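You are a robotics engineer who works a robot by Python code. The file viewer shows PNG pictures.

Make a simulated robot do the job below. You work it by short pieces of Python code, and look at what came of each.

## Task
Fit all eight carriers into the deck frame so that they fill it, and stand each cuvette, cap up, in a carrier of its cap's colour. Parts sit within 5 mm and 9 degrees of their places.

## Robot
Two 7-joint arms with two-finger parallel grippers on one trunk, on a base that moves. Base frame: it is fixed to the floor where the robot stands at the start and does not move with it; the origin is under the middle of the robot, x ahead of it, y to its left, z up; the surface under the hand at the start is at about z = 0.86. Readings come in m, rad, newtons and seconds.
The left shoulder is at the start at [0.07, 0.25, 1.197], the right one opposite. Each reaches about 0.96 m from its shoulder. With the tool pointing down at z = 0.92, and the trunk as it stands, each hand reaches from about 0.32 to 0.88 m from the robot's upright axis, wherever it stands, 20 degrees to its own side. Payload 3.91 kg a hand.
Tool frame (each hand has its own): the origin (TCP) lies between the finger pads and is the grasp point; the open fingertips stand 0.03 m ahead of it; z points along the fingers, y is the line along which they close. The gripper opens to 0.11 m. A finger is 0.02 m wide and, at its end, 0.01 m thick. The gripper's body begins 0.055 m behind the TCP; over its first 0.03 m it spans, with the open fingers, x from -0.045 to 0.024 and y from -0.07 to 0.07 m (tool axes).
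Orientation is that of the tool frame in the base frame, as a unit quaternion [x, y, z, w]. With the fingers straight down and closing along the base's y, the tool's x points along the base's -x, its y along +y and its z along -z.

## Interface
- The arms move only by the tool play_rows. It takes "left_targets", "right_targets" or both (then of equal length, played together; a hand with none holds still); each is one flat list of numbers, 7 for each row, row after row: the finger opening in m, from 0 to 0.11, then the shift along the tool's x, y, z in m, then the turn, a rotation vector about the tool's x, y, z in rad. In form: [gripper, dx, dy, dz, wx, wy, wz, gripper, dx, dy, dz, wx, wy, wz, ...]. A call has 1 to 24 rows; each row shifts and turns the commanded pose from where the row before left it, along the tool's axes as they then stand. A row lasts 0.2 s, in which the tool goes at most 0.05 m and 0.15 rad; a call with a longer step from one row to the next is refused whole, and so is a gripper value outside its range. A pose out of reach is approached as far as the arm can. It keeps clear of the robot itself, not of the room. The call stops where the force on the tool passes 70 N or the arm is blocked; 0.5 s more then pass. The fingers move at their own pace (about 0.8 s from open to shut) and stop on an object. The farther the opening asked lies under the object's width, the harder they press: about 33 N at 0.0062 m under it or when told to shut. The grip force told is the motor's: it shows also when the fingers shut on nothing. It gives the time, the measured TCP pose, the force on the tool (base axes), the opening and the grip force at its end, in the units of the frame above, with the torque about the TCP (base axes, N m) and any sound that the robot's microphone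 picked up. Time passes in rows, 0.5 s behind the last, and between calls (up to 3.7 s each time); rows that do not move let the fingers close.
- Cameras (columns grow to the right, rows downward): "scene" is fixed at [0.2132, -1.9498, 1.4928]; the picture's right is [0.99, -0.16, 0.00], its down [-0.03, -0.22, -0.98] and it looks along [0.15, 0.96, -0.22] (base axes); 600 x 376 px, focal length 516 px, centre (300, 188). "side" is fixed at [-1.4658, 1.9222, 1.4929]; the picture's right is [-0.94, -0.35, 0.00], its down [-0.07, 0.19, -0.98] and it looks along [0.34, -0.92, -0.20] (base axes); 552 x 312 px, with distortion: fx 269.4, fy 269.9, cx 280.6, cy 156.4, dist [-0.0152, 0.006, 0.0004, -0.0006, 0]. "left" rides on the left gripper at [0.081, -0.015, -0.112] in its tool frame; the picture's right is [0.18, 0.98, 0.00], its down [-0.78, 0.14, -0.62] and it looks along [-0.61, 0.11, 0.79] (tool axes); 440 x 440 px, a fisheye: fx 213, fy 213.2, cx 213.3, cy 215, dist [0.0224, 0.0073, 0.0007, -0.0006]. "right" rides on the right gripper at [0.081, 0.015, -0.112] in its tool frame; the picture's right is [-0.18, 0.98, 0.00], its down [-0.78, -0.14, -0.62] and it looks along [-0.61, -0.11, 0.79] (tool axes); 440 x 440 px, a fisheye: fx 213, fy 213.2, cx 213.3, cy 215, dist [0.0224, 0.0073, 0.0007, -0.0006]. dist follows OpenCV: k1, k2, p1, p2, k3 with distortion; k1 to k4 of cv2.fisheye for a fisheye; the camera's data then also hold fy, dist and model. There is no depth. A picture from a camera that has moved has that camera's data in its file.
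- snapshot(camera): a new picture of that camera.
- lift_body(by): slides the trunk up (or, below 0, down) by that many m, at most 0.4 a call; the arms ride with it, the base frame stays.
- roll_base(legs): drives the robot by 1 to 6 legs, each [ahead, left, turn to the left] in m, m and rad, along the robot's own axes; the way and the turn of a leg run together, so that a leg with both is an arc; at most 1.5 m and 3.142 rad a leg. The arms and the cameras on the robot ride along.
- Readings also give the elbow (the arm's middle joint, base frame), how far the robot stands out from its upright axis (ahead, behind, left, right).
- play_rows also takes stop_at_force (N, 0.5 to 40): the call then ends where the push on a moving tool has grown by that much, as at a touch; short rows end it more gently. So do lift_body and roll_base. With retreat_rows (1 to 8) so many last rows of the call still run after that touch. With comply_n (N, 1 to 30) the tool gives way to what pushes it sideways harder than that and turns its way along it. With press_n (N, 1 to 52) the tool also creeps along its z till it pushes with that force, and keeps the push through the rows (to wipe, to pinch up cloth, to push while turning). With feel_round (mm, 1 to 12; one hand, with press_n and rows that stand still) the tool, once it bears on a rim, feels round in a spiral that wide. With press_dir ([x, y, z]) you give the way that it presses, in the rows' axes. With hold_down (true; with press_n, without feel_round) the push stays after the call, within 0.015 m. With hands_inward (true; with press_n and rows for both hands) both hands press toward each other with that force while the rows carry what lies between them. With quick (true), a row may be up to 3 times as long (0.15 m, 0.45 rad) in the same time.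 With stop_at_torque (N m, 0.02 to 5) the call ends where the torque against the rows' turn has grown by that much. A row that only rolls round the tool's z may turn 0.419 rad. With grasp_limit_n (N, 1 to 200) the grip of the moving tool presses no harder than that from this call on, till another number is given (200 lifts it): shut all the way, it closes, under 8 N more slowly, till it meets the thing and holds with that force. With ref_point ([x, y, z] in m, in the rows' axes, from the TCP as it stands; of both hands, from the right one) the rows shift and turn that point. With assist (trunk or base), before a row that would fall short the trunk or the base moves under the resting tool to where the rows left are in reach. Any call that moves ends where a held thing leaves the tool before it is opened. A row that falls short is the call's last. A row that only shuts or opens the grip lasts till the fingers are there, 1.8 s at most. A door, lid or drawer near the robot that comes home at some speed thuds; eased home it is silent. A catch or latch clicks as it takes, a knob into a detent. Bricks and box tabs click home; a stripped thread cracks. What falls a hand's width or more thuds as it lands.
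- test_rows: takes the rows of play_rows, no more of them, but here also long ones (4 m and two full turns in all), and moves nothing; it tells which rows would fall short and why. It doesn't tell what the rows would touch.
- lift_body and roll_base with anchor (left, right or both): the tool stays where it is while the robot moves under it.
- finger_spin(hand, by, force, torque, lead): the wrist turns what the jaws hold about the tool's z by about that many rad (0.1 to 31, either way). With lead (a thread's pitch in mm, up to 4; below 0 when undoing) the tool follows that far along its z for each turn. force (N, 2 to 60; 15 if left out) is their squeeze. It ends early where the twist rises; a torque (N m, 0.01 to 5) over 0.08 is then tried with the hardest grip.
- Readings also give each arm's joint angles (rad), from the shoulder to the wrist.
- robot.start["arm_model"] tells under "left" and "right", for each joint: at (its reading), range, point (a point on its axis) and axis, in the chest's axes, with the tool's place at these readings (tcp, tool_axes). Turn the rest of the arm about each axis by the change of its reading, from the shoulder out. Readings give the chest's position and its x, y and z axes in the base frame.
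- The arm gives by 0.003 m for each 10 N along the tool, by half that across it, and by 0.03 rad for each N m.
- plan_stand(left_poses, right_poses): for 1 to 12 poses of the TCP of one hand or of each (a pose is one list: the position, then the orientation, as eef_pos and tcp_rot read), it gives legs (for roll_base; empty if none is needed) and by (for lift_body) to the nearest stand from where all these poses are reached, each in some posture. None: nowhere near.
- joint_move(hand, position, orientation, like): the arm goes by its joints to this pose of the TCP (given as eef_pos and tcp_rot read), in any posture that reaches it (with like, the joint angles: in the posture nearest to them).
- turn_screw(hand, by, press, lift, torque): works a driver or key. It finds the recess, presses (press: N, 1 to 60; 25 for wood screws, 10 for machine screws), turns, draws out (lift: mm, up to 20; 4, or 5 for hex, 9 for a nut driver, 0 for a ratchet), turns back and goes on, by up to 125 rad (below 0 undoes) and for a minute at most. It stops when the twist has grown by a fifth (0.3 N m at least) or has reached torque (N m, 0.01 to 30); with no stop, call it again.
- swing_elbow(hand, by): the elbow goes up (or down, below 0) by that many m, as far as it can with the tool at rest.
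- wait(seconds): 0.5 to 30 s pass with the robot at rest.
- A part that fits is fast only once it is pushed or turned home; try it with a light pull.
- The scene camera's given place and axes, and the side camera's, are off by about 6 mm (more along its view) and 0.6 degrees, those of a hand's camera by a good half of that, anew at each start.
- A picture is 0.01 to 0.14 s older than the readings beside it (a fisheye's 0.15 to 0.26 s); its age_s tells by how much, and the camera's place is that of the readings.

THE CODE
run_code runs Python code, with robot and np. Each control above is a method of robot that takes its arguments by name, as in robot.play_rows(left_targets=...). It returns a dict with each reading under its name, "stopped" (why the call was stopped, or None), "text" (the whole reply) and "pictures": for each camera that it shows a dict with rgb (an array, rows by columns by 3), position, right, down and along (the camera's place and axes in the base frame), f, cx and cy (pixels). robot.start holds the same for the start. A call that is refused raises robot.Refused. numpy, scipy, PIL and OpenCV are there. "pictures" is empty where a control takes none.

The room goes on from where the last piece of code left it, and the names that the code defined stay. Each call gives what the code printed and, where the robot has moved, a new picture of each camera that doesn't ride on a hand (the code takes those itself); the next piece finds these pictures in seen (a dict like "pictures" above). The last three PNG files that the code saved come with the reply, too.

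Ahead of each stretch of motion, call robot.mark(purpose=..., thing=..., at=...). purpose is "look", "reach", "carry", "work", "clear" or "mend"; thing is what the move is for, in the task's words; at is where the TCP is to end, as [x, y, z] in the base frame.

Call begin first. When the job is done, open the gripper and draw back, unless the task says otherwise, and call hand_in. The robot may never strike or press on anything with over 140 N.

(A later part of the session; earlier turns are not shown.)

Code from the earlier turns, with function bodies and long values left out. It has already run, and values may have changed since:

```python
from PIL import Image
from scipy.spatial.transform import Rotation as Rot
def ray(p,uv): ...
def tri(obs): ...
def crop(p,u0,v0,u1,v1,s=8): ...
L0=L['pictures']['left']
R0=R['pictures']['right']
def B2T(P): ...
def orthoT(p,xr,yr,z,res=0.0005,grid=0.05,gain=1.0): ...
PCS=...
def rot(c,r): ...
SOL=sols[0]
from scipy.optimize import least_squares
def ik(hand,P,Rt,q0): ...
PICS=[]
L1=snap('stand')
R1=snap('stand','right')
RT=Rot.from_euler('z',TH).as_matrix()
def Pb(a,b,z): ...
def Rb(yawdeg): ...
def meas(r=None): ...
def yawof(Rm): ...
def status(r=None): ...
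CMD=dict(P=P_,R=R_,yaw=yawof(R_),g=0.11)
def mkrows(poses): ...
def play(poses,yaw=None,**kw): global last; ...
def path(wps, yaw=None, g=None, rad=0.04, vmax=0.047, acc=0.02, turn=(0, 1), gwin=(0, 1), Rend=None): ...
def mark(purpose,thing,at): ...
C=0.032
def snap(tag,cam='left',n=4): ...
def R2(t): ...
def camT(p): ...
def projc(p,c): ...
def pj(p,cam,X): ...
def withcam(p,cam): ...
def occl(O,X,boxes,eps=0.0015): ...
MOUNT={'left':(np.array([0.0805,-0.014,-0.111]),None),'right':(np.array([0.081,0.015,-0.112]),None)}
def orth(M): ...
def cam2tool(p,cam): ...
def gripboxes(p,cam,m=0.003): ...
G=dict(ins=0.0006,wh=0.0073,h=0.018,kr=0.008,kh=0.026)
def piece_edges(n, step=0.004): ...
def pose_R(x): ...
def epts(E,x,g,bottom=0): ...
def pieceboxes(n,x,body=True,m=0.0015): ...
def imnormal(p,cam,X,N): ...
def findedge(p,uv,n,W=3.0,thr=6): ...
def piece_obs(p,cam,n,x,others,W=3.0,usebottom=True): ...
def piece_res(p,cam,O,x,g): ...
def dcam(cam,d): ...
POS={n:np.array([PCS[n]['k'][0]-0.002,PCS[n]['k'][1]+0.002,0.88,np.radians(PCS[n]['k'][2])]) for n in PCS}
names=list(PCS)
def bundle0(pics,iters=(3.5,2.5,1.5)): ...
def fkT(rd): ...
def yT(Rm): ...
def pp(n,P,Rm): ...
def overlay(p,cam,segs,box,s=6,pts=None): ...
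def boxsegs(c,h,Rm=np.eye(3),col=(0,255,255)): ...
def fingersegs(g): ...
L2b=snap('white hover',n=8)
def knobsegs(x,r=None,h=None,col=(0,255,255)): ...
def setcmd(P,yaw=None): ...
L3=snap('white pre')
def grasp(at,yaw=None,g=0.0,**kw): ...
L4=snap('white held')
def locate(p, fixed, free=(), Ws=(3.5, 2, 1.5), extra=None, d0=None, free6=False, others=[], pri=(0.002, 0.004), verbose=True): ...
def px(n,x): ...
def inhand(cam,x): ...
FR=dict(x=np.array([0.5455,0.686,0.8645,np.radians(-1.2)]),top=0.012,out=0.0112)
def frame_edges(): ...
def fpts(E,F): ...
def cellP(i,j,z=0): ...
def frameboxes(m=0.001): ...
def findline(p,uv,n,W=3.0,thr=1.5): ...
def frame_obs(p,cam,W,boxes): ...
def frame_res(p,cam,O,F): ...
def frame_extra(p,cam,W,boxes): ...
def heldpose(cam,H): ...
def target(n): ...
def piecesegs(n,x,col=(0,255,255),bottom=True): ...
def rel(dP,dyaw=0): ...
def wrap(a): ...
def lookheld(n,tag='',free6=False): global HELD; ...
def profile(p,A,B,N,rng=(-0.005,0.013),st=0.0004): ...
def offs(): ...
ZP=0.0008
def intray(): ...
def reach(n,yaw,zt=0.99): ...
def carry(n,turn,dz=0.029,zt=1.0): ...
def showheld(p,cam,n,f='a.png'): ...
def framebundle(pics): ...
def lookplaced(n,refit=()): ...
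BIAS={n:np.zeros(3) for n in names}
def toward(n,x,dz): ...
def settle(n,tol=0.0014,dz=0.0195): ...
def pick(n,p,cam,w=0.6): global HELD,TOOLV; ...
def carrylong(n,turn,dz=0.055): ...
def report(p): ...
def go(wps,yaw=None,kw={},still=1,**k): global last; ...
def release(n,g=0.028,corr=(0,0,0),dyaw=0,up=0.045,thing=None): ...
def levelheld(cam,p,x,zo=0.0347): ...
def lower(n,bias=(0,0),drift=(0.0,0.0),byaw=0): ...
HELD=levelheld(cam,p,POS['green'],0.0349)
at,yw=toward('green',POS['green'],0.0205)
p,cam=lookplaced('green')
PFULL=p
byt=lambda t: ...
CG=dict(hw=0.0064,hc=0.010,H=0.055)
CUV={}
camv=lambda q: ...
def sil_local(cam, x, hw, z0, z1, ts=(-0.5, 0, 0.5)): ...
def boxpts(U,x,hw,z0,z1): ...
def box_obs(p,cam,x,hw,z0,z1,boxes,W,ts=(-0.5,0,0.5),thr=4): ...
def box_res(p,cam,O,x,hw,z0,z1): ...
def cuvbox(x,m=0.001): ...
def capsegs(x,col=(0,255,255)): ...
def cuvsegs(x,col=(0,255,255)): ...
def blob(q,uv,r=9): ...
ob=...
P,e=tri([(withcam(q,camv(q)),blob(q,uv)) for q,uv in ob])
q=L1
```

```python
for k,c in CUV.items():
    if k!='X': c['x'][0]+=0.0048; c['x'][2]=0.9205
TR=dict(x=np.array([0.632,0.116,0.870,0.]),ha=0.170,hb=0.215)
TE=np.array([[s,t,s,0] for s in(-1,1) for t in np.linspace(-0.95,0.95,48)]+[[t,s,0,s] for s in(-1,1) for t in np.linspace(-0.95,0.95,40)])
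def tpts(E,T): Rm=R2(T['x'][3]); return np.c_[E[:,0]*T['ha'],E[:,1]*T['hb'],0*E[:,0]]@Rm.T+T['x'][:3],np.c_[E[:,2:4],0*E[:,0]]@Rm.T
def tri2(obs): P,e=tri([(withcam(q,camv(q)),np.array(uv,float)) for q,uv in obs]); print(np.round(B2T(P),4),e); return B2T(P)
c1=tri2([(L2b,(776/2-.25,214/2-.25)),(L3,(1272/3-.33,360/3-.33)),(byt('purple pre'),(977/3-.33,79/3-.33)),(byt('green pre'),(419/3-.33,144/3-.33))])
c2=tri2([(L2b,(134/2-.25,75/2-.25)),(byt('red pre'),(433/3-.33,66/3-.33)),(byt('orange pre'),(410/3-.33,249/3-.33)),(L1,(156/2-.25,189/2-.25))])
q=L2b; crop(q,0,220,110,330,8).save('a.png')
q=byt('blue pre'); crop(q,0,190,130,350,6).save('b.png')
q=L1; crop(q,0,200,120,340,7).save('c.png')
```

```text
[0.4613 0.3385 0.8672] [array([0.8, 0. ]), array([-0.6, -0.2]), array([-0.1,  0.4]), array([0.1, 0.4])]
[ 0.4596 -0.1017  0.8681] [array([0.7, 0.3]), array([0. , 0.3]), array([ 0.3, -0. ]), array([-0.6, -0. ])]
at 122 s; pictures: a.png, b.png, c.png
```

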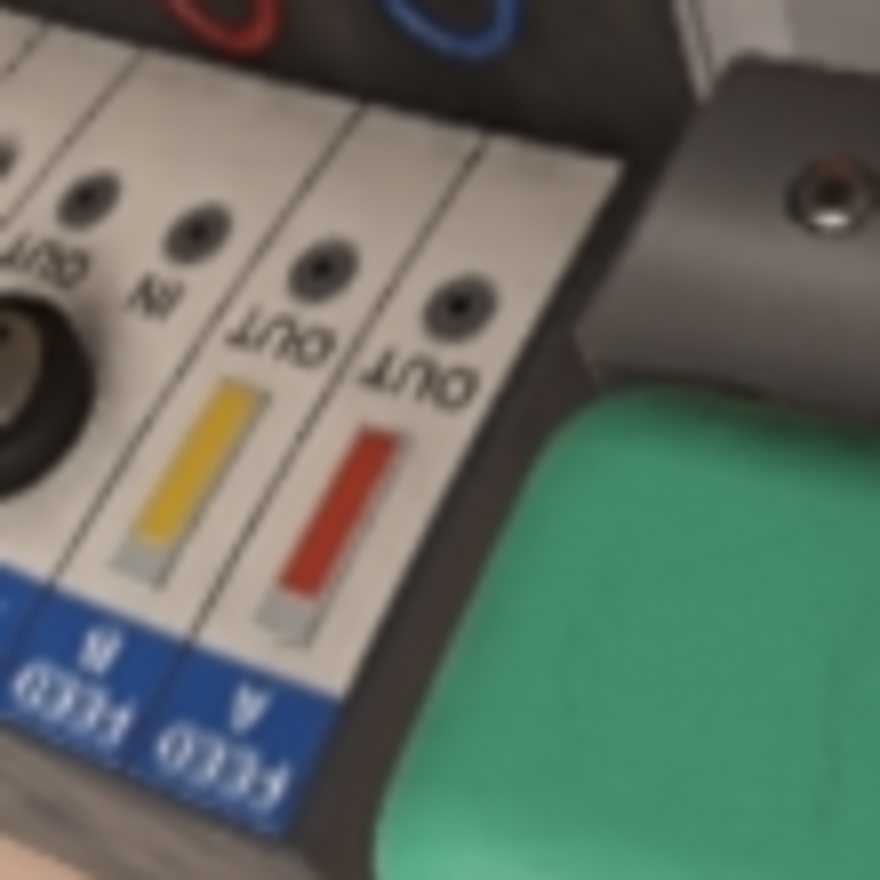

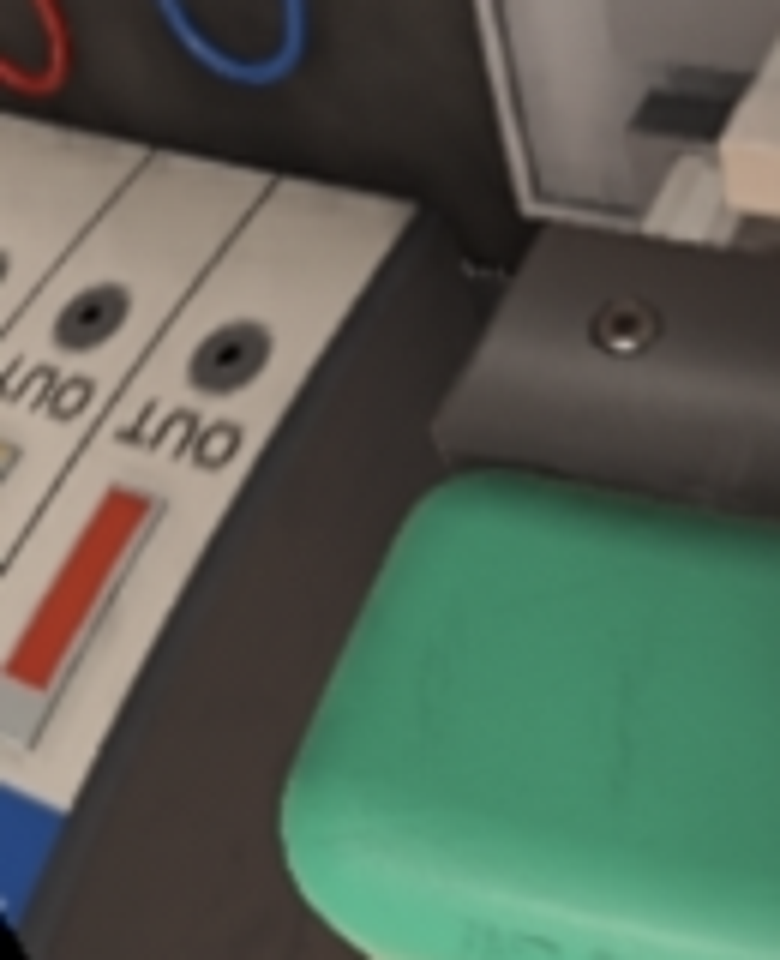

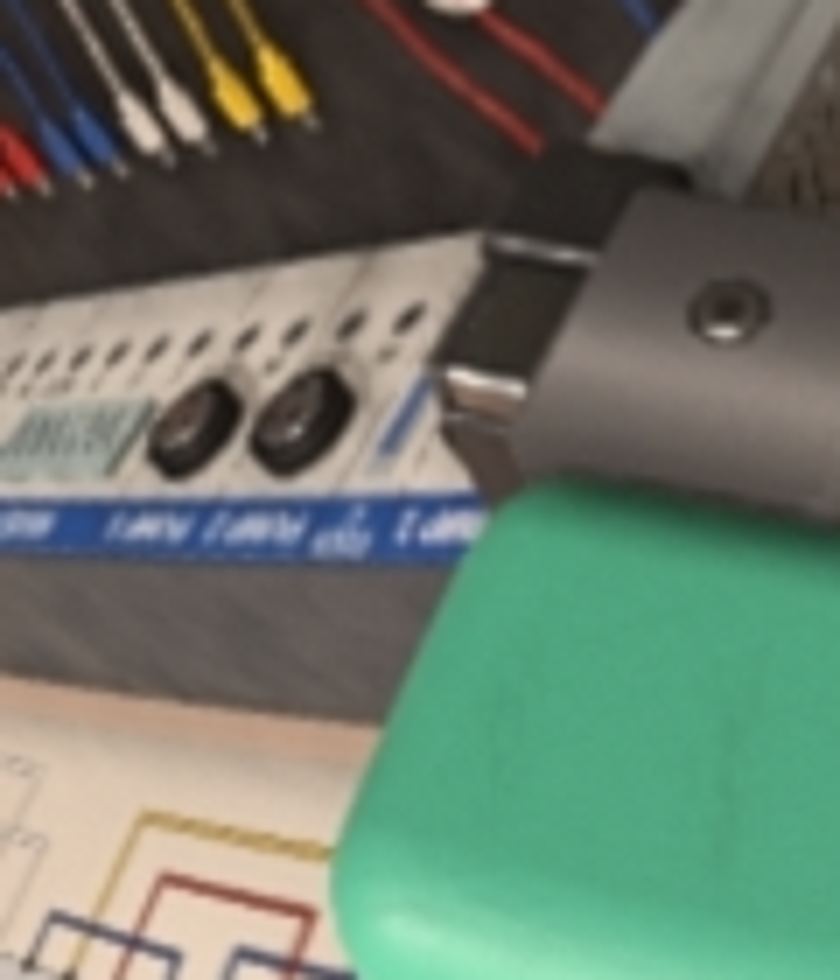

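```python
bp=byt('blue pre')
f8=lambda u,v:(u/8-.5,220+v/8-.5); f6=lambda u,v:(u/6-.5,190+v/6-.5)
b0=tri2([(L2b,f8(624,160)),(bp,f6(418,203))]); b1=tri2([(L2b,f8(343,699)),(bp,f6(70,813))])
def onplane(q,uv,ax,val):
    cam=camv(q); d=RT.T@ray(withcam(q,cam),np.array(uv,float)); return cam[0]+d*(val-cam[0][ax])/d[ax]
print('box top',onplane(L2b,f8(280,840),0,b1[0]))
print('tray far',onplane(bp,f6(522,220),2,0.8677))
TR.update(x=np.array([0.6365,0.118,0.8677,np.radians(-0.22)]),ha=0.176,hb=0.22)
def tray_obs(p,cam,W,boxes):
    X,N=tpts(TE,TR); uv,n=imnormal(p,cam,X,N); m,ok,_=findedge(p,uv,n,W)
    ok&=(((cam[0]-X)*N).sum(1)<0.003)&~occl(cam[0],X,boxes+gripboxes(p,cam))
    return np.c_[TE,np.zeros((len(TE),2)),m,n][ok]
def tray_res(p,cam,O,T): return ((pj(p,cam,tpts(O,T)[0])-O[:,6:8])*O[:,8:10]).sum(1)
pics=[L0,L1,L2b,L3,R0,R1]+[byt(t) for t in('purple pre','red pre','blue pre','blue held','yellow pre','yellow held','black pre','black held','green pre','green held','orange pre')]
for q in pics: q['d00']=q.get('d00',q['d'].copy())
ks=list(CUV)
from scipy.sparse import lil_matrix
for W in(3.5,2.5,1.5):
    obs=[];tob=[]
    for i,q in enumerate(pics):
        cam=camv(q); gb=gripboxes(q,cam,0.002)
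        tob.append(tray_obs(q,cam,W,[cuvbox(c['x'],0.003) for c in CUV.values()]))
        for k in ks:
            O=box_obs(q,cam,CUV[k]['x'],CG['hw'],0,CG['hc'],gb+[cuvbox(CUV[m]['x']) for m in ks if m!=k],W)
            if len(O)>8: obs.append((i,k,O))
    c0=[camT(q) for q in pics]; n=len(pics); D0_=np.array([q['d00'] for q in pics])
    def un(v): return v[:6*n].reshape(-1,6),{k:v[6*n+4*j:6*n+4*j+4] for j,k in enumerate(ks)},dict(x=v[-8:-4],ha=v[-4],hb=v[-3]),v[-2],v[-1]
    def f(v):
        D,X,T,hw,hc=un(v); cams=[dcam(c0[i],D[i]) for i in range(n)]
        e=np.concatenate([box_res(pics[i],cams[i],O,X[k],hw,0,hc) for i,k,O in obs]+[tray_res(pics[i],cams[i],O,T) for i,O in enumerate(tob)])/0.3
        zz=np.array([X[k][2] for k in ks[:-1]]); yy=np.array([X[k][3] for k in ks[:-1]])
        return np.r_[np.sign(e)*np.sqrt(np.log1p(e**2)),((D-D0_)/np.array([.0005]*3+[.002]*3)).ravel(),(zz-zz.mean())/1e-4,(yy-T['x'][3])/0.02]
    r=least_squares(f,np.r_[np.concatenate([q['d'] for q in pics]),np.concatenate([CUV[k]['x'] for k in ks]),TR['x'],TR['ha'],TR['hb'],CG['hw'],CG['hc']],x_scale=1e-3,max_nfev=15)
    D,X,T,hw,hc=un(r.x); TR.update(T); CG.update(hw=hw,hc=hc)
    for i,q in enumerate(pics): q['d']=D[i].copy()
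    for k in ks: CUV[k]['x']=X[k].copy()
print(TR,CG,np.round((D-D0_)*1000,1))
for k in ks: px(k+' '+CUV[k]['col']+' %d'%sum(kk==k for _,kk,_ in obs),CUV[k]['x'])
q=byt('black pre'); overlay(q,camv(q),sum([cuvsegs(c['x']) for c in CUV.values()],[]),(0,0,440,200),3).save('a.png')
ims=[]
for q in [byt(t) for t in('black placed','white over frame','blue pre','black pre','red pre')]+[L3,L1,L2b]:
    u,v=pj(q,camv(q),CUV['X']['x'][:3]-[0,0,0.025])[0].astype(int); u=min(max(u,22),417)
    ims.append(np.array(overlay(q,camv(q),cuvsegs(CUV['X']['x']),(u-22,v-22,u+22,v+22),8)))
Image.fromarray(np.vstack([np.hstack(ims[:4]),np.hstack(ims[4:])])).save('b.png')
```

```text
[ 0.8215 -0.1411  0.8591] [array([-0.,  0.]), array([ 0., -0.])]
[ 0.8225 -0.1399  1.0211] [array([-0. , -0.1]), array([0.1, 0.1])]
box top [ 0.82249327 -0.13949599  1.05522946]
tray far [ 0.81227479 -0.10498241  0.8677    ]
{'x': array([ 0.63487279,  0.11745237,  0.86900474, -0.00512323]), 'ha': np.float64(0.17487885475846304), 'hb': np.float64(0.22009087280104947)} {'hw': np.float64(0.006530367152930201), 'hc': np.float64(0.011080550219243906), 'H': 0.055} [[-0.  -0.  -0.1  0.8  0.7  0.4]
 [ 0.5 -0.2 -0.5  1.   1.8  0.1]
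 [ 0.1  0.2 -0.   0.2  1.3 -0.1]
 [-0.2  0.1 -0.1 -0.2  0.2 -1.5]
 [ 0.3  0.1 -0.8 -0.1  0.4 -1.1]
 [-0.4 -0.3  0.  -0.2  0.6 -1.1]
 [-0.2  0.2  0.2  0.7  0.4  0.9]
 [-0.2 -0.2  1.3  3.4 -1.3 -1.2]
 [-0.3 -0.1  0.1  0.1  0.8 -0.4]
 [ 0.3  0.  -0.3 -1.1  1.8  0. ]
 [-0.2 -0.4  0.1  0.1 -0.2 -1.2]
 [-0.1  0.  -0.4 -0.7  2.   0.1]
 [-0.7  0.  -0.   1.3 -0.5 -4.4]
 [ 0.7  1.   0.9  1.1  0.5  1.8]
 [ 0.3  0.1 -0.9 -2.   2.8  3.9]
 [ 0.1 -0.2 -0.3  3.4  2.9  2. ]
 [-0.  -0.4  1.   3.3 -2.3  0.7]]
   F0 white 5 [741.84 -22.98 919.88] yaw 0.08 []
   F1 green 7 [742.55  33.14 919.86] yaw -0.67 []
   F2 white 7 [742.35  89.26 919.92] yaw 0.61 []
   F3 blue 6 [742.84 145.02 919.83] yaw -0.73 []
   F4 yellow 7 [743.13 201.37 919.9 ] yaw -0.59 []
   F5 yellow 8 [743.33 257.33 919.92] yaw -0.42 []
   B0 red 2 [784.73 -51.32 919.89] yaw -0.20 []
   B1 blue 3 [784.22   4.73 919.92] yaw -0.48 []
   B2 purple 4 [784.64  60.78 919.9 ] yaw -0.77 []
   B3 red 6 [784.78 116.95 919.86] yaw -0.20 []
   B4 black 6 [785.03 173.08 919.85] yaw -0.14 []
   B5 orange 4 [785.13 229.1  919.87] yaw 0.01 []
   X orange 3 [729.62 412.15 911.53] yaw -2.08 []
at 122 s; pictures: a.png, b.png
```

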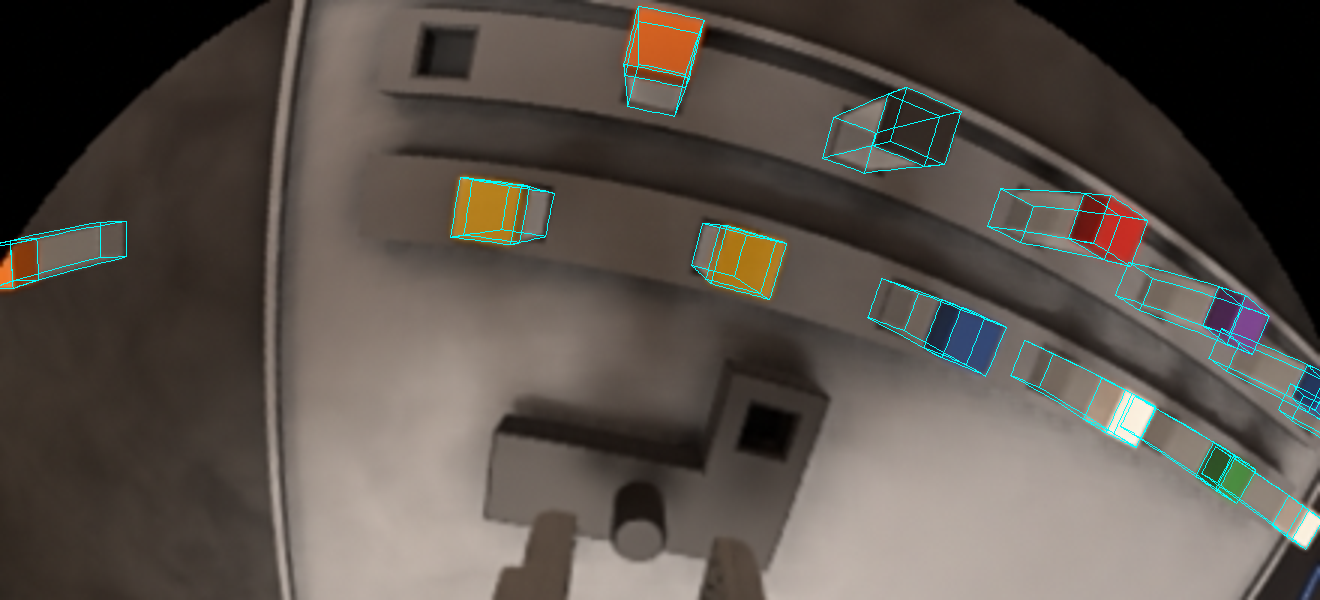

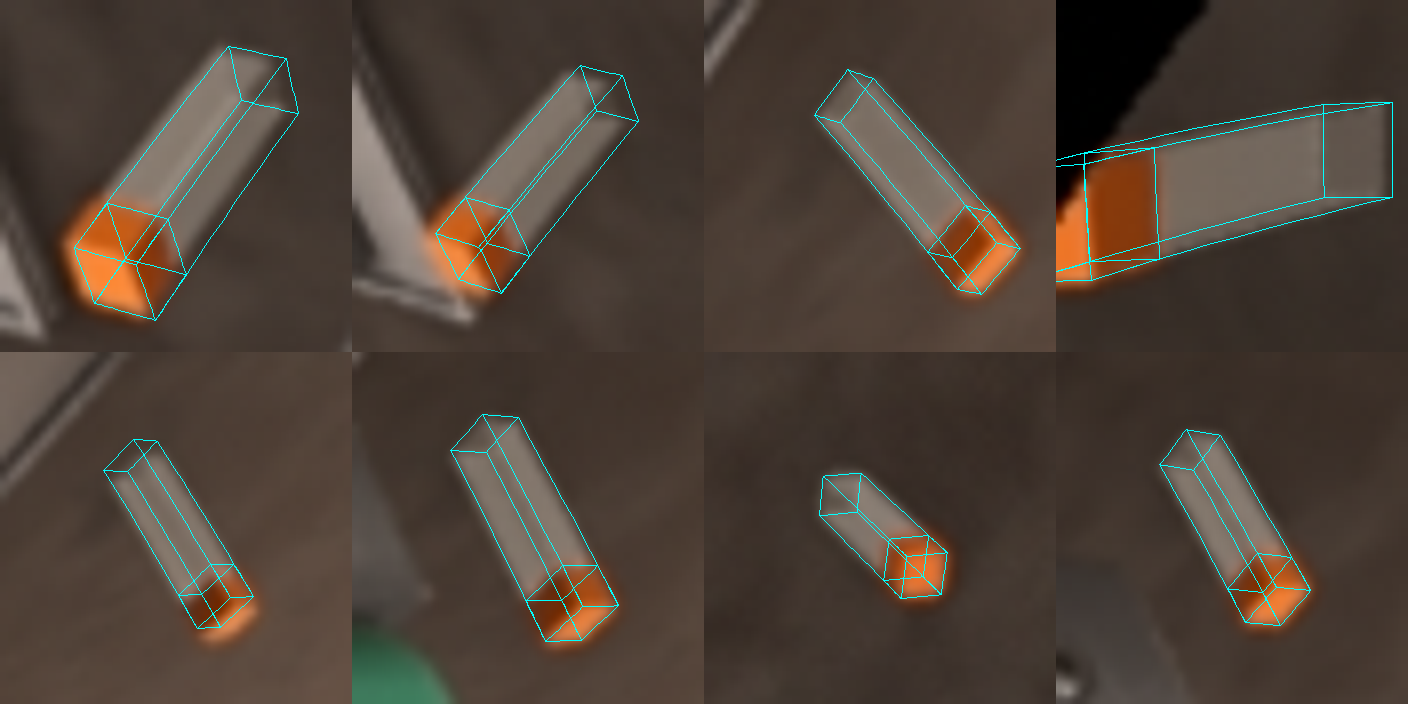

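```python
for k in range(6):
    CUV['F%d'%k]['x']=np.array([0.742+0.00028*k,-0.0229+0.05604*k,0.9199,np.radians(-0.3)]); CUV['B%d'%k]['x']=np.array([0.784+0.00026*k,-0.0512+0.05606*k,0.9199,np.radians(-0.3)])
CUV['X']['x']=np.array([0.729,0.411,0.9135,np.radians(-1.5)])
# chamfer: ortho close-ups of wells seen from nearly straight above
def wellpose(n,w): x=POS[n]; return np.r_[x[:3]+pose_R(x)@[w[0]*C,w[1]*C,0],FR['x'][3]]
q=byt('green down'); cam=camv(q); print(cam[0])
x=wellpose('yellow',(0,-2)); Rf=R2(FR['x'][3]); print(x)
print(profile(q,x[:3]-Rf[:,0]*0.004,x[:3]+Rf[:,0]*0.004,Rf[:,1],(-0.0108,0.011),0.0004))
print(profile(q,x[:3]-Rf[:,1]*0.004,x[:3]+Rf[:,1]*0.004,Rf[:,0],(-0.0108,0.011),0.0004))
P0={'orange':[0.5255,-0.022,0.8815,np.radians(-0.34)],'yellow':[0.5376,0.1268,0.8815,np.radians(-3.59)],'green':[0.5298,0.235,0.8815,np.radians(-8)],'red':[0.5785,-0.0221,0.8815,np.radians(-.21)],'purple':[0.6114,0.2676,0.8815,np.radians(-.36)]}
ob=[]
for q in (L2b,L3,L4):
    cam=dcam(camT(q),q.get('d00',q['d']))
    for n,x in P0.items(): ob.append((q,cam,np.array(x),piece_obs(q,cam,n,np.array(x),[],2.0)))
def f(v):
    e=[]
    for i,(q,cam,x,O) in enumerate(ob):
        X,_=epts(O[:,:5],x+[v[2+2*i],v[3+2*i],0,0],dict(G,wh=v[0]),O[:,5]); X[:,2]-=v[1]*(O[:,4]==1); e.append(((pj(q,cam,X)-O[:,6:8])*O[:,8:10]).sum(1))
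    return np.concatenate(e)
r=least_squares(f,np.r_[0.007,0,np.zeros(2*len(ob))],x_scale=1e-3,loss='cauchy',f_scale=0.3); print('well half, depth',r.x[:2])
WH,WZ=r.x[:2]
orthoT(withcam(PFULL,camv(PFULL)),(0.44,0.65),(0.53,0.84),0.8833,res=0.00022,grid=0).save('a.png')
cam=MOUNT['left']
for uv in [(48,325),(368,342),(73,262),(350,290)]:
    d=ray(dict(PFULL,right=cam[1][:,0],down=cam[1][:,1],along=cam[1][:,2]),np.array(uv,float)); print([np.round(cam[0]+d*(xx-cam[0][0])/d[0],3) for xx in(0.03,0.02,0.01)])
```

```text
[0.46113964 0.65392141 1.02877844]
[ 0.47994887  0.67049102  0.88325978 -0.01874657]
-10.8:156 -10.4:156 -10.0:156 -9.6:156 -9.2:157 -8.8:157 -8.4:150 -8.0:134 -7.6:119 -7.2:107 -6.8:93 -6.4:78 -6.0:65 -5.6:59 -5.2:59 -4.8:61 -4.4:62 -4.0:63 -3.6:64 -3.2:64 -2.8:65 -2.4:65 -2.0:65 -1.6:66 -1.2:66 -0.8:66 -0.4:66 -0.0:66 0.4:66 0.8:66 1.2:66 1.6:65 2.0:65 2.4:65 2.8:65 3.2:65 3.6:65 4.0:64 4.4:61 4.8:57 5.2:52 5.6:49 6.0:51 6.4:61 6.8:79 7.2:95 7.6:101 8.0:105 8.4:113 8.8:123 9.2:129 9.6:131 10.0:131 10.4:131 10.8:130
-10.8:150 -10.4:150 -10.0:149 -9.6:149 -9.2:149 -8.8:149 -8.4:149 -8.0:145 -7.6:134 -7.2:119 -6.8:105 -6.4:90 -6.0:72 -5.6:54 -5.2:45 -4.8:45 -4.4:49 -4.0:52 -3.6:54 -3.2:57 -2.8:59 -2.4:61 -2.0:63 -1.6:65 -1.2:66 -0.8:67 -0.4:67 -0.0:68 0.4:68 0.8:69 1.2:69 1.6:70 2.0:69 2.4:69 2.8:69 3.2:69 3.6:69 4.0:69 4.4:68 4.8:67 5.2:66 5.6:64 6.0:61 6.4:61 6.8:69 7.2:86 7.6:106 8.0:122 8.4:128 8.8:129 9.2:131 9.6:134 10.0:137 10.4:137 10.8:136
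well half, depth [0.00677412 0.0009591 ]
[array([ 0.03 , -0.048, -0.097]), array([ 0.02 , -0.054, -0.095]), array([ 0.01 , -0.061, -0.092])]
[array([ 0.03 ,  0.044, -0.098]), array([ 0.02 ,  0.056, -0.095]), array([ 0.01 ,  0.067, -0.093])]
[array([ 0.03 , -0.049, -0.076]), array([ 0.02 , -0.056, -0.069]), array([ 0.01 , -0.062, -0.063])]
[array([ 0.03 ,  0.046, -0.077]), array([ 0.02 ,  0.057, -0.07 ]), array([ 0.01 ,  0.069, -0.064])]
at 122 s; pictures: a.png
```

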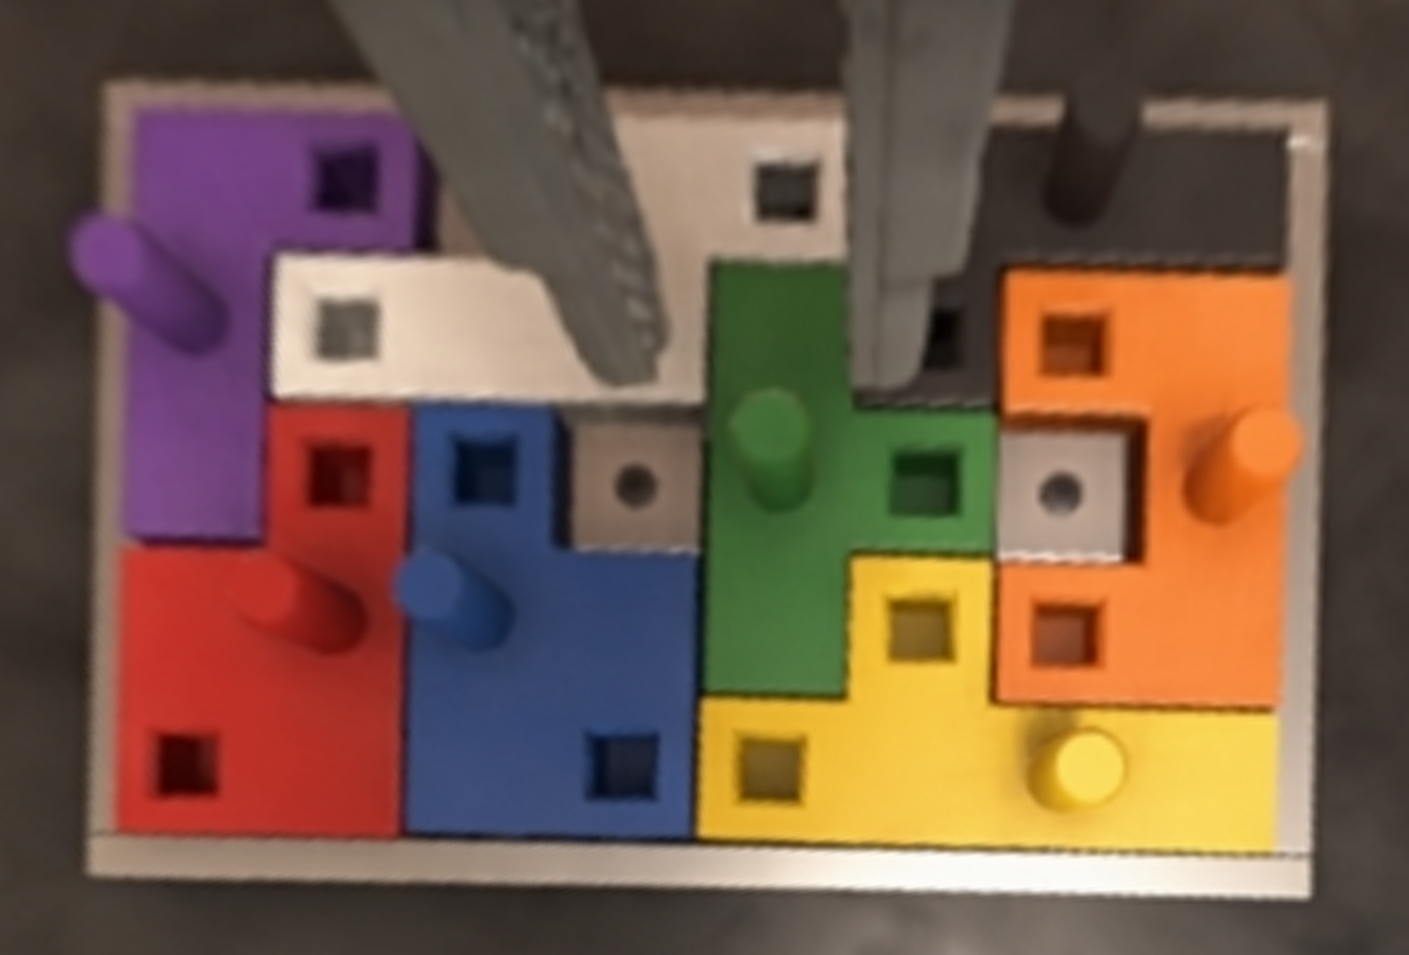

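```python
ZT=FR['x'][2]+G['h']+ZP
WELL={}
for n in names:
    o,r_=SOL[n]
    for w in PCS[n]['w']:
        c=rot(w,r_); WELL[(o[0]+c[0],o[1]+c[1])]=dict(col=n,xy=wellpose(n,w)[:2].copy(),full=False)
WE=np.array([[-d[1]*s,d[0]*s,d[0],d[1]] for d in((1,0),(-1,0),(0,1),(0,-1)) for s in(-0.004,-0.002,0,0.002,0.004)])
def wpts(E,xy): Rm=R2(FR['x'][3]); return np.c_[E[:,:2]+E[:,2:4]*WH,0*E[:,0]]@Rm.T+[xy[0],xy[1],ZT-WZ],np.c_[E[:,2:4],0*E[:,0]]@Rm.T
def priord(p,off):
    P=B2T(p['cmd']['P'])-off; Rt=Rot.from_rotvec([-0.003,0.0005,0]).as_matrix()@RT.T@p['cmd']['R']; t,Rm=MOUNT['left']; c0=camT(p)
    return np.r_[P+Rt@t-c0[0],Rot.from_matrix(Rt@Rm@c0[1].T).as_rotvec()]
OF=np.array([0,0.0022,0.0003]); OT=np.array([0,0.0005,-0.0003])
def rob(e): e=e/0.3; return np.sign(e)*np.sqrt(np.log1p(e**2))
def wellx(w): return np.r_[WELL[w]['xy'],FR['x'][2]+CG['H'],FR['x'][3]]
def locframe(p,extra=[],sw=0.0004,Ws=(4,2.5,1.5),update=True,verbose=True):
    c0=camT(p); dp=priord(p,OF); d=dp.copy(); ws=[w for w in WELL if not WELL[w]['full']]; dx=np.zeros((len(ws),2))
    for it,W in enumerate(Ws):
        cam=dcam(c0,d); ex=extra(cam) if callable(extra) else extra
        cb=[cuvbox(wellx(w),0.002) for w in WELL if WELL[w]['full']]+ex
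        Of=frame_obs(p,cam,W,sum([pieceboxes(n,POS[n]) for n in names],[])+cb); Of=Of[Of[:,4]==0]
        bx=sum([pieceboxes(n,POS[n],False) for n in names],[])+cb+gripboxes(p,cam,0.002); Ow=[]
        for i,w in enumerate(ws):
            X,N=wpts(WE,WELL[w]['xy']+dx[i]); uv,n=imnormal(p,cam,X,N); m,ok,_=findedge(p,uv,n,W,4); ok&=~occl(cam[0],X,bx); Ow.append(np.c_[WE,np.zeros((len(WE),2)),m,n][ok])
        def raw(v):
            cam=dcam(c0,v[:6]); D=v[6:].reshape(-1,2)
            return np.concatenate([frame_res(p,cam,Of,FR)]+[((pj(p,cam,wpts(O,WELL[w]['xy']+D[i])[0])-O[:,6:8])*O[:,8:10]).sum(1) for i,(w,O) in enumerate(zip(ws,Ow)) if len(O)])
        r=least_squares(lambda v:np.r_[rob(raw(v)),(v[:6]-dp)/np.array([.0015]*3+[.004]*3),v[6:]/(sw if it else 1e-4)],np.r_[d,dx.ravel()],x_scale=1e-3); d=r.x[:6]; dx=r.x[6:].reshape(-1,2)
    p['d']=d; p['pts']=np.vstack([Of[:,6:8]]+[O[:,6:8] for O in Ow]); e=raw(r.x)
    if verbose: print('fit',len(Of),len(e),'mad %.3f'%np.median(np.abs(e)),' '.join('%d%d:%d(%.1f,%.1f)'%(*w,len(Ow[i]),*(dx[i]*1000)) for i,w in enumerate(ws)))
    if update:
        for i,w in enumerate(ws):
            if len(Ow[i])>=12 and np.hypot(*(WELL[w]['xy']-dcam(c0,d)[0][:2]))<0.125: WELL[w]['xy']+=dx[i]
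    return dcam(c0,d)
for t in('orange placed','green down','green placed','green placed'):
    q=byt(t); cam=locframe(q,sw=0.001,update=(t!='orange placed')); report(q)
print({w:np.round((v['xy']-cellP(*w)[:2])*1000,1).tolist() for w,v in WELL.items()})
LEFT=list(CUV)
def loctray(p,free=None,Ws=(4,2.5,1.5),verbose=True):
    c0=camT(p); dp=priord(p,OT); d=dp.copy(); dx=np.zeros(3); x0=CUV[free]['x'].copy()
    for W in Ws:
        cam=dcam(c0,d); gb=gripboxes(p,cam,0.001); X={k:CUV[k]['x'] for k in LEFT}; X[free]=x0+[dx[0],dx[1],0,dx[2]]
        Ot=tray_obs(p,cam,W,[cuvbox(x,0.003) for x in X.values()])
        Oc={k:box_obs(p,cam,X[k],CG['hw'],0,CG['hc'],gb+[cuvbox(X[m]) for m in X if m!=k],W,ts=(-.6,-.3,0,.3,.6) if k==free else (-.5,0,.5)) for k in X}
        def raw(v):
            cam=dcam(c0,v[:6]); X[free]=x0+[v[6],v[7],0,v[8]]
            return np.concatenate([tray_res(p,cam,Ot,TR)]+[box_res(p,cam,O,X[k],CG['hw'],0,CG['hc']) for k,O in Oc.items() if len(O)])
        sg=np.array([0.002,0.002,0.1]) if free=='X' else np.array([0.0005,0.0005,0.02])
        r=least_squares(lambda v:np.r_[rob(raw(v)),(v[:6]-dp)/np.array([.0015]*3+[.004]*3),v[6:]/sg],np.r_[d,dx],x_scale=1e-3); d=r.x[:6]; dx=r.x[6:]
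    p['d']=d; p['pts']=np.vstack([Ot[:,6:8]]+[O[:,6:8] for O in Oc.values()]); e=raw(r.x)
    if verbose: print('fit',len(Ot),len(e),len(Oc[free]),'mad %.3f'%np.median(np.abs(e)),'cap moved',np.round(dx*[1000,1000,57.3],2))
    return dcam(c0,d),X[free]
GD=0.014  # TCP over the cap's top
def cname(k): return CUV[k]['col']+' cuvette'
def reachc(k,zt=0.995):
    x=CUV[k]['x']; mark('reach',cname(k),(x[0],x[1],x[2]+GD)); q=B2T(CMD['P']); at=x[:3]+OT
    wps=[(at[0],at[1],zt),(at[0],at[1],at[2]+GD+0.026)]; rad=[(0.08,0.03)]
    if q[2]<zt-0.005: wps=[(q[0],q[1],zt)]+wps; rad=[(0.03,0.05)]+rad
    go(wps,yaw=np.degrees(x[3])-0.1,g=0.030,rad=rad,gwin=(0.3,0.7))
    p=snap(k+' pre'); cam,x=loctray(p,k); report(p); px('cap',x); CUV[k]['x']=x; return p,cam
p,cam=reachc('X')
overlay(p,cam,cuvsegs(CUV['X']['x']),(150,120,280,250),7,pts=p['pts']).save('a.png'); crop(p,150,120,280,250,7).save('b.png'); crop(p,0,0,440,300,3).save('c.png')
```

```text
fit 92 232 mad 0.087 31:20(-0.2,0.1) 11:19(-0.2,0.1) 03:20(0.0,-0.2) 12:19(1.0,-0.1) 22:4(-0.0,-1.4) 26:0(0.0,-0.0) 07:0(-0.0,-0.0) 36:0(0.0,-0.0) 43:20(-0.1,-0.0) 46:0(-0.0,-0.0) 32:18(-0.3,1.2) 25:0(0.0,0.0) 04:20(0.1,-0.4)
   read [540.6 576.3 959.9] yaw -91.15 tilt [-3.6 -4.8]
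   vis [541.7 573.2 959.8] yaw -90.98 tilt [-4.  -3.6]
   cmd-vis [0.7 2.7 1.8] yaw -0.27
fit 120 331 mad 0.123 31:20(0.3,-0.2) 11:20(0.2,0.1) 03:19(0.9,-0.1) 12:17(0.7,-0.5) 22:17(0.6,-0.1) 26:20(0.5,-0.3) 07:20(0.2,0.5) 36:20(0.7,-0.2) 43:1(-0.0,-1.2) 46:5(1.4,-0.0) 32:12(0.7,-0.6) 25:20(1.0,-0.2) 04:20(0.8,-0.2)
   read [541.  672.7 915.5] yaw -0.33 tilt [ 2.6 -3.7]
   vis [544.  668.4 918.3] yaw -0.48 tilt [ 2.9 -0.8]
   cmd-vis [-0.3  2.1 -1.4] yaw 0.17
fit 159 402 mad 0.117 31:20(-0.1,0.3) 11:20(-0.2,0.1) 03:20(-0.0,0.4) 12:20(-0.2,0.2) 22:17(-0.4,-0.5) 26:20(0.3,-0.5) 07:20(-0.1,-0.2) 36:20(0.1,-0.5) 43:20(0.4,-0.8) 46:20(1.0,0.2) 32:6(-0.3,-0.1) 25:20(-0.2,-0.1) 04:20(-0.1,-0.2)
   read [543.1 671.5 975.2] yaw -0.33 tilt [ 2.6 -3.7]
   vis [544.9 668.3 975.9] yaw -0.46 tilt [ 3.7 -3.1]
   cmd-vis [-1.1  2.1  1. ] yaw 0.14
fit 159 402 mad 0.119 31:20(-0.0,0.0) 11:20(-0.0,0.0) 03:20(-0.0,0.0) 12:20(-0.0,0.0) 22:17(-0.0,-0.0) 26:20(0.3,-0.5) 07:20(-0.1,-0.2) 36:20(0.1,-0.5) 43:20(0.4,-0.8) 46:20(1.0,0.2) 32:6(-0.3,-0.1) 25:20(-0.0,-0.0) 04:20(-0.0,-0.0)
   read [543.1 671.5 975.2] yaw -0.33 tilt [ 2.6 -3.7]
   vis [544.9 668.3 975.9] yaw -0.46 tilt [ 3.8 -3.1]
   cmd-vis [-1.1  2.1  1. ] yaw 0.14
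{(3, 1): [-0.3, -0.6], (1, 1): [-0.5, -0.5], (0, 3): [0.7, 0.5], (1, 2): [0.1, -0.2], (2, 2): [0.2, -1.7], (2, 6): [-0.5, 1.2], (0, 7): [-0.5, 1.2], (3, 6): [0.1, -0.0], (4, 3): [-0.0, -0.0], (4, 6): [0.1, 0.2], (3, 2): [0.8, -0.4], (2, 5): [1.0, 0.5], (0, 4): [0.9, 0.4]}
rows 10
t 124.4 pos [0.7293 0.4134 0.9517] yaw -1.39 tilt [-0.0059 -0.0008] err mm [ 0.3  1.9 -1.5] gap 0.0288 gf 0.0 F [-0.4 -1.2 -0.1] T [ 0.02  0.01 -0.01] stop None
   q [1.155, 1.367, -1.367, 1.585, 1.487, -1.368, 0.576] elbow [0.414 0.602 1.22 ] chest [0.0506, 0.0595, 1.2547] [("left joints allow a turn about the tool's z of", [3.491, -2.443])]
fit 13 106 30 mad 0.110 cap moved [0.25 0.58 0.69]
   read [729.3 413.4 951.7] yaw -1.39 tilt [-5.9 -0.8]
   vis [730.6 412.3 952.5] yaw -1.48 tilt [-0.4 -1. ]
   cmd-vis [-1.6 -0.8  0.7] yaw -0.12
   cap [729.25 411.58 913.5 ] yaw -0.81 []
at 124 s; pictures: scene, side, a.png, b.png, c.png
```

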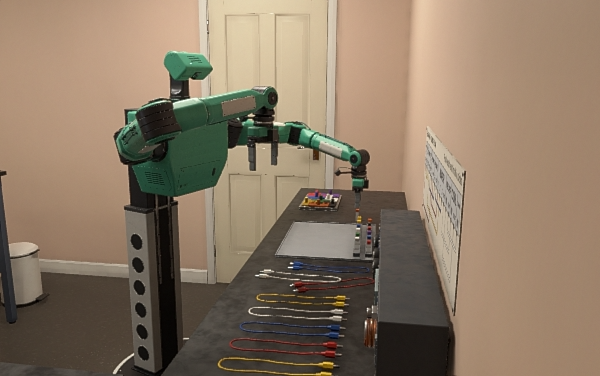

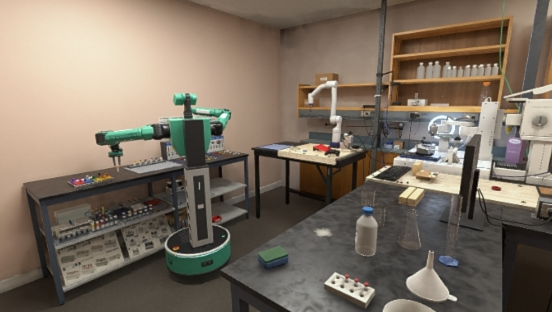

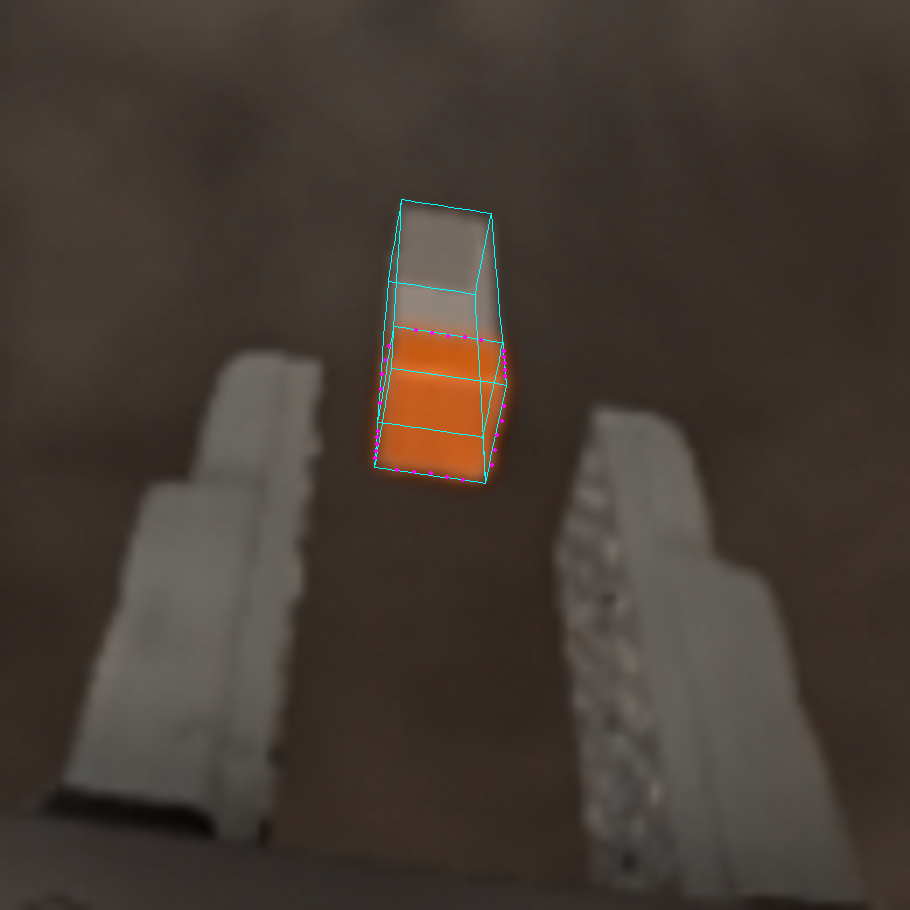

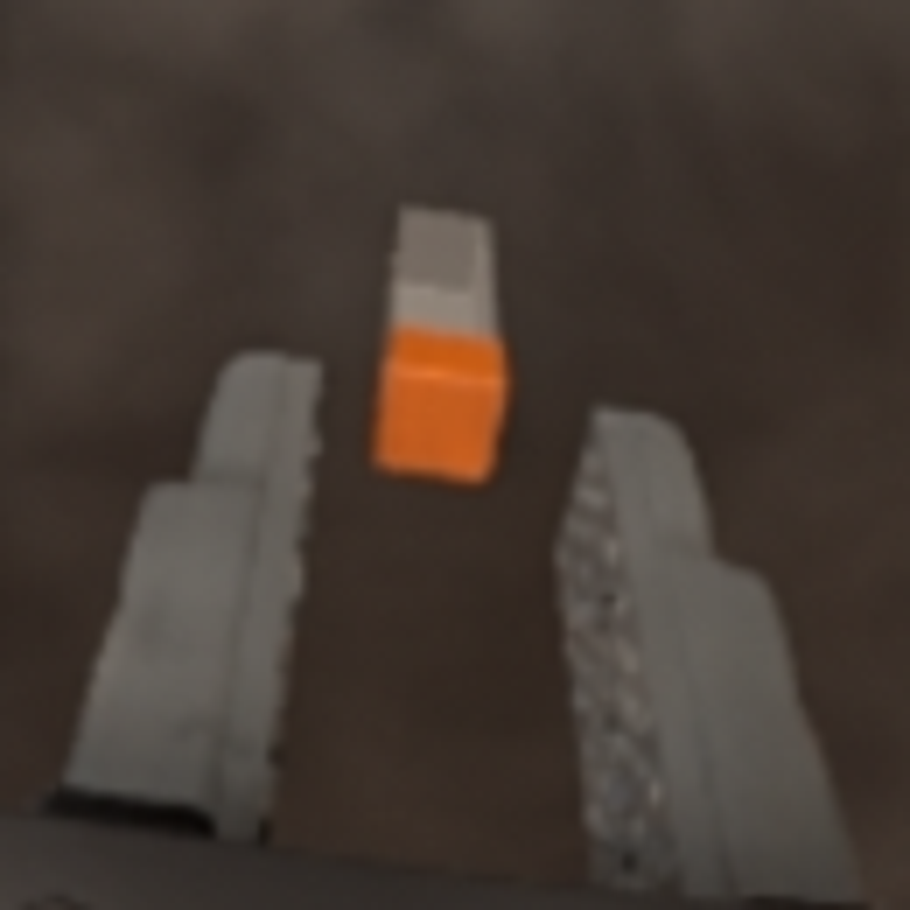

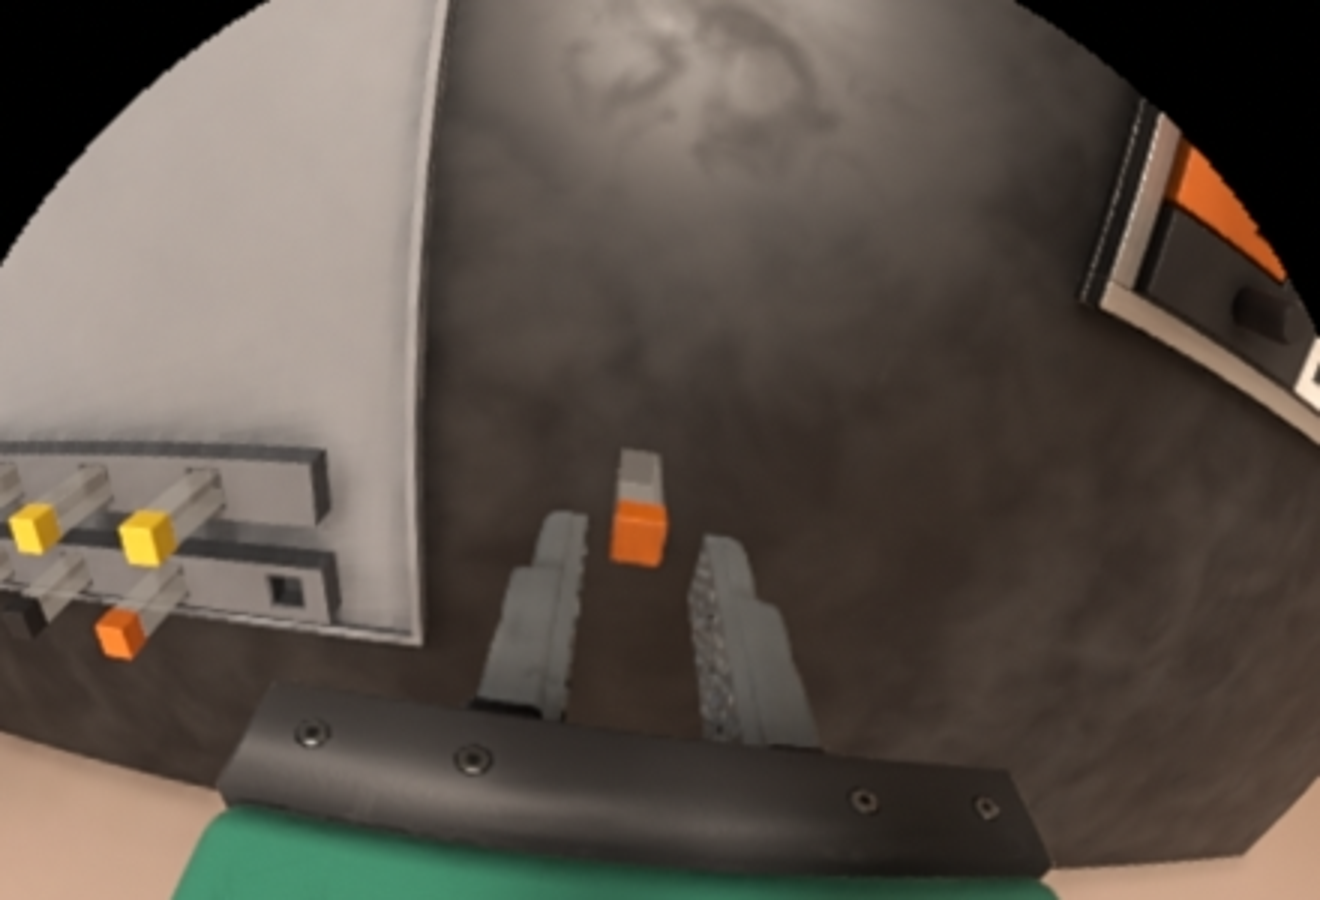

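```python
CG['H']=0.054; BW=0.00625
def pickc(k,p,cam,w=0.7):
    P,Rt=cam2tool(p,cam); x=CUV[k]['x']; assert np.hypot(*(x[:2]-P[:2]))<0.005
    at=x[:3]+[0,0,GD]+w*(B2T(CMD['P'])-P)+(1-w)*OT
    r=grasp(at,yaw=np.degrees(x[3])-0.1 if k=='X' else None,grasp_limit_n=15); assert 0.009<r['left_finger_gap']<0.015 and not r['stopped']
    q=snap(k+' held'); cam,x2=loctray(q,k); report(q); px('cap',x2); return q,cam,x2
p,cam,x2=pickc('X',p,cam)
P,Rt=cam2tool(p,cam); print('in tool',Rt.T@(x2[:3]-P))
overlay(p,cam,cuvsegs(x2),(170,140,260,230),10,pts=p['pts']).save('a.png'); crop(p,170,140,260,230,10).save('b.png')
```

```text
t 126.7 pos [0.7268 0.4135 0.9251] yaw -0.92 tilt [-0.0034 -0.0045] err mm [-1.3  2.3 -2.8] gap 0.0127 gf 13.7 F [-0.5  0.7  0.4] T [-0.    0.01 -0.02] stop None
   q [1.114, 1.358, -1.379, 1.574, 1.475, -1.312, 0.586] elbow [0.418 0.601 1.214] chest [0.0504, 0.0596, 1.2547] [("left joints allow a turn about the tool's z of", [3.491, -2.269])]
fit 1 48 9 mad 0.069 cap moved [-0.52  0.01 -0.34]
   read [726.8 413.5 925.1] yaw -0.92 tilt [-3.4 -4.5]
   vis [728.  411.7 928. ] yaw -0.97 tilt [-1.7 -1.3]
   cmd-vis [ 0.1 -0.6 -0. ] yaw 0.06
   cap [728.73 411.59 913.5 ] yaw -1.15 []
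in tool [-0.00076481 -0.00012821  0.01446748]
at 127 s; pictures: scene, side, a.png, b.png
```

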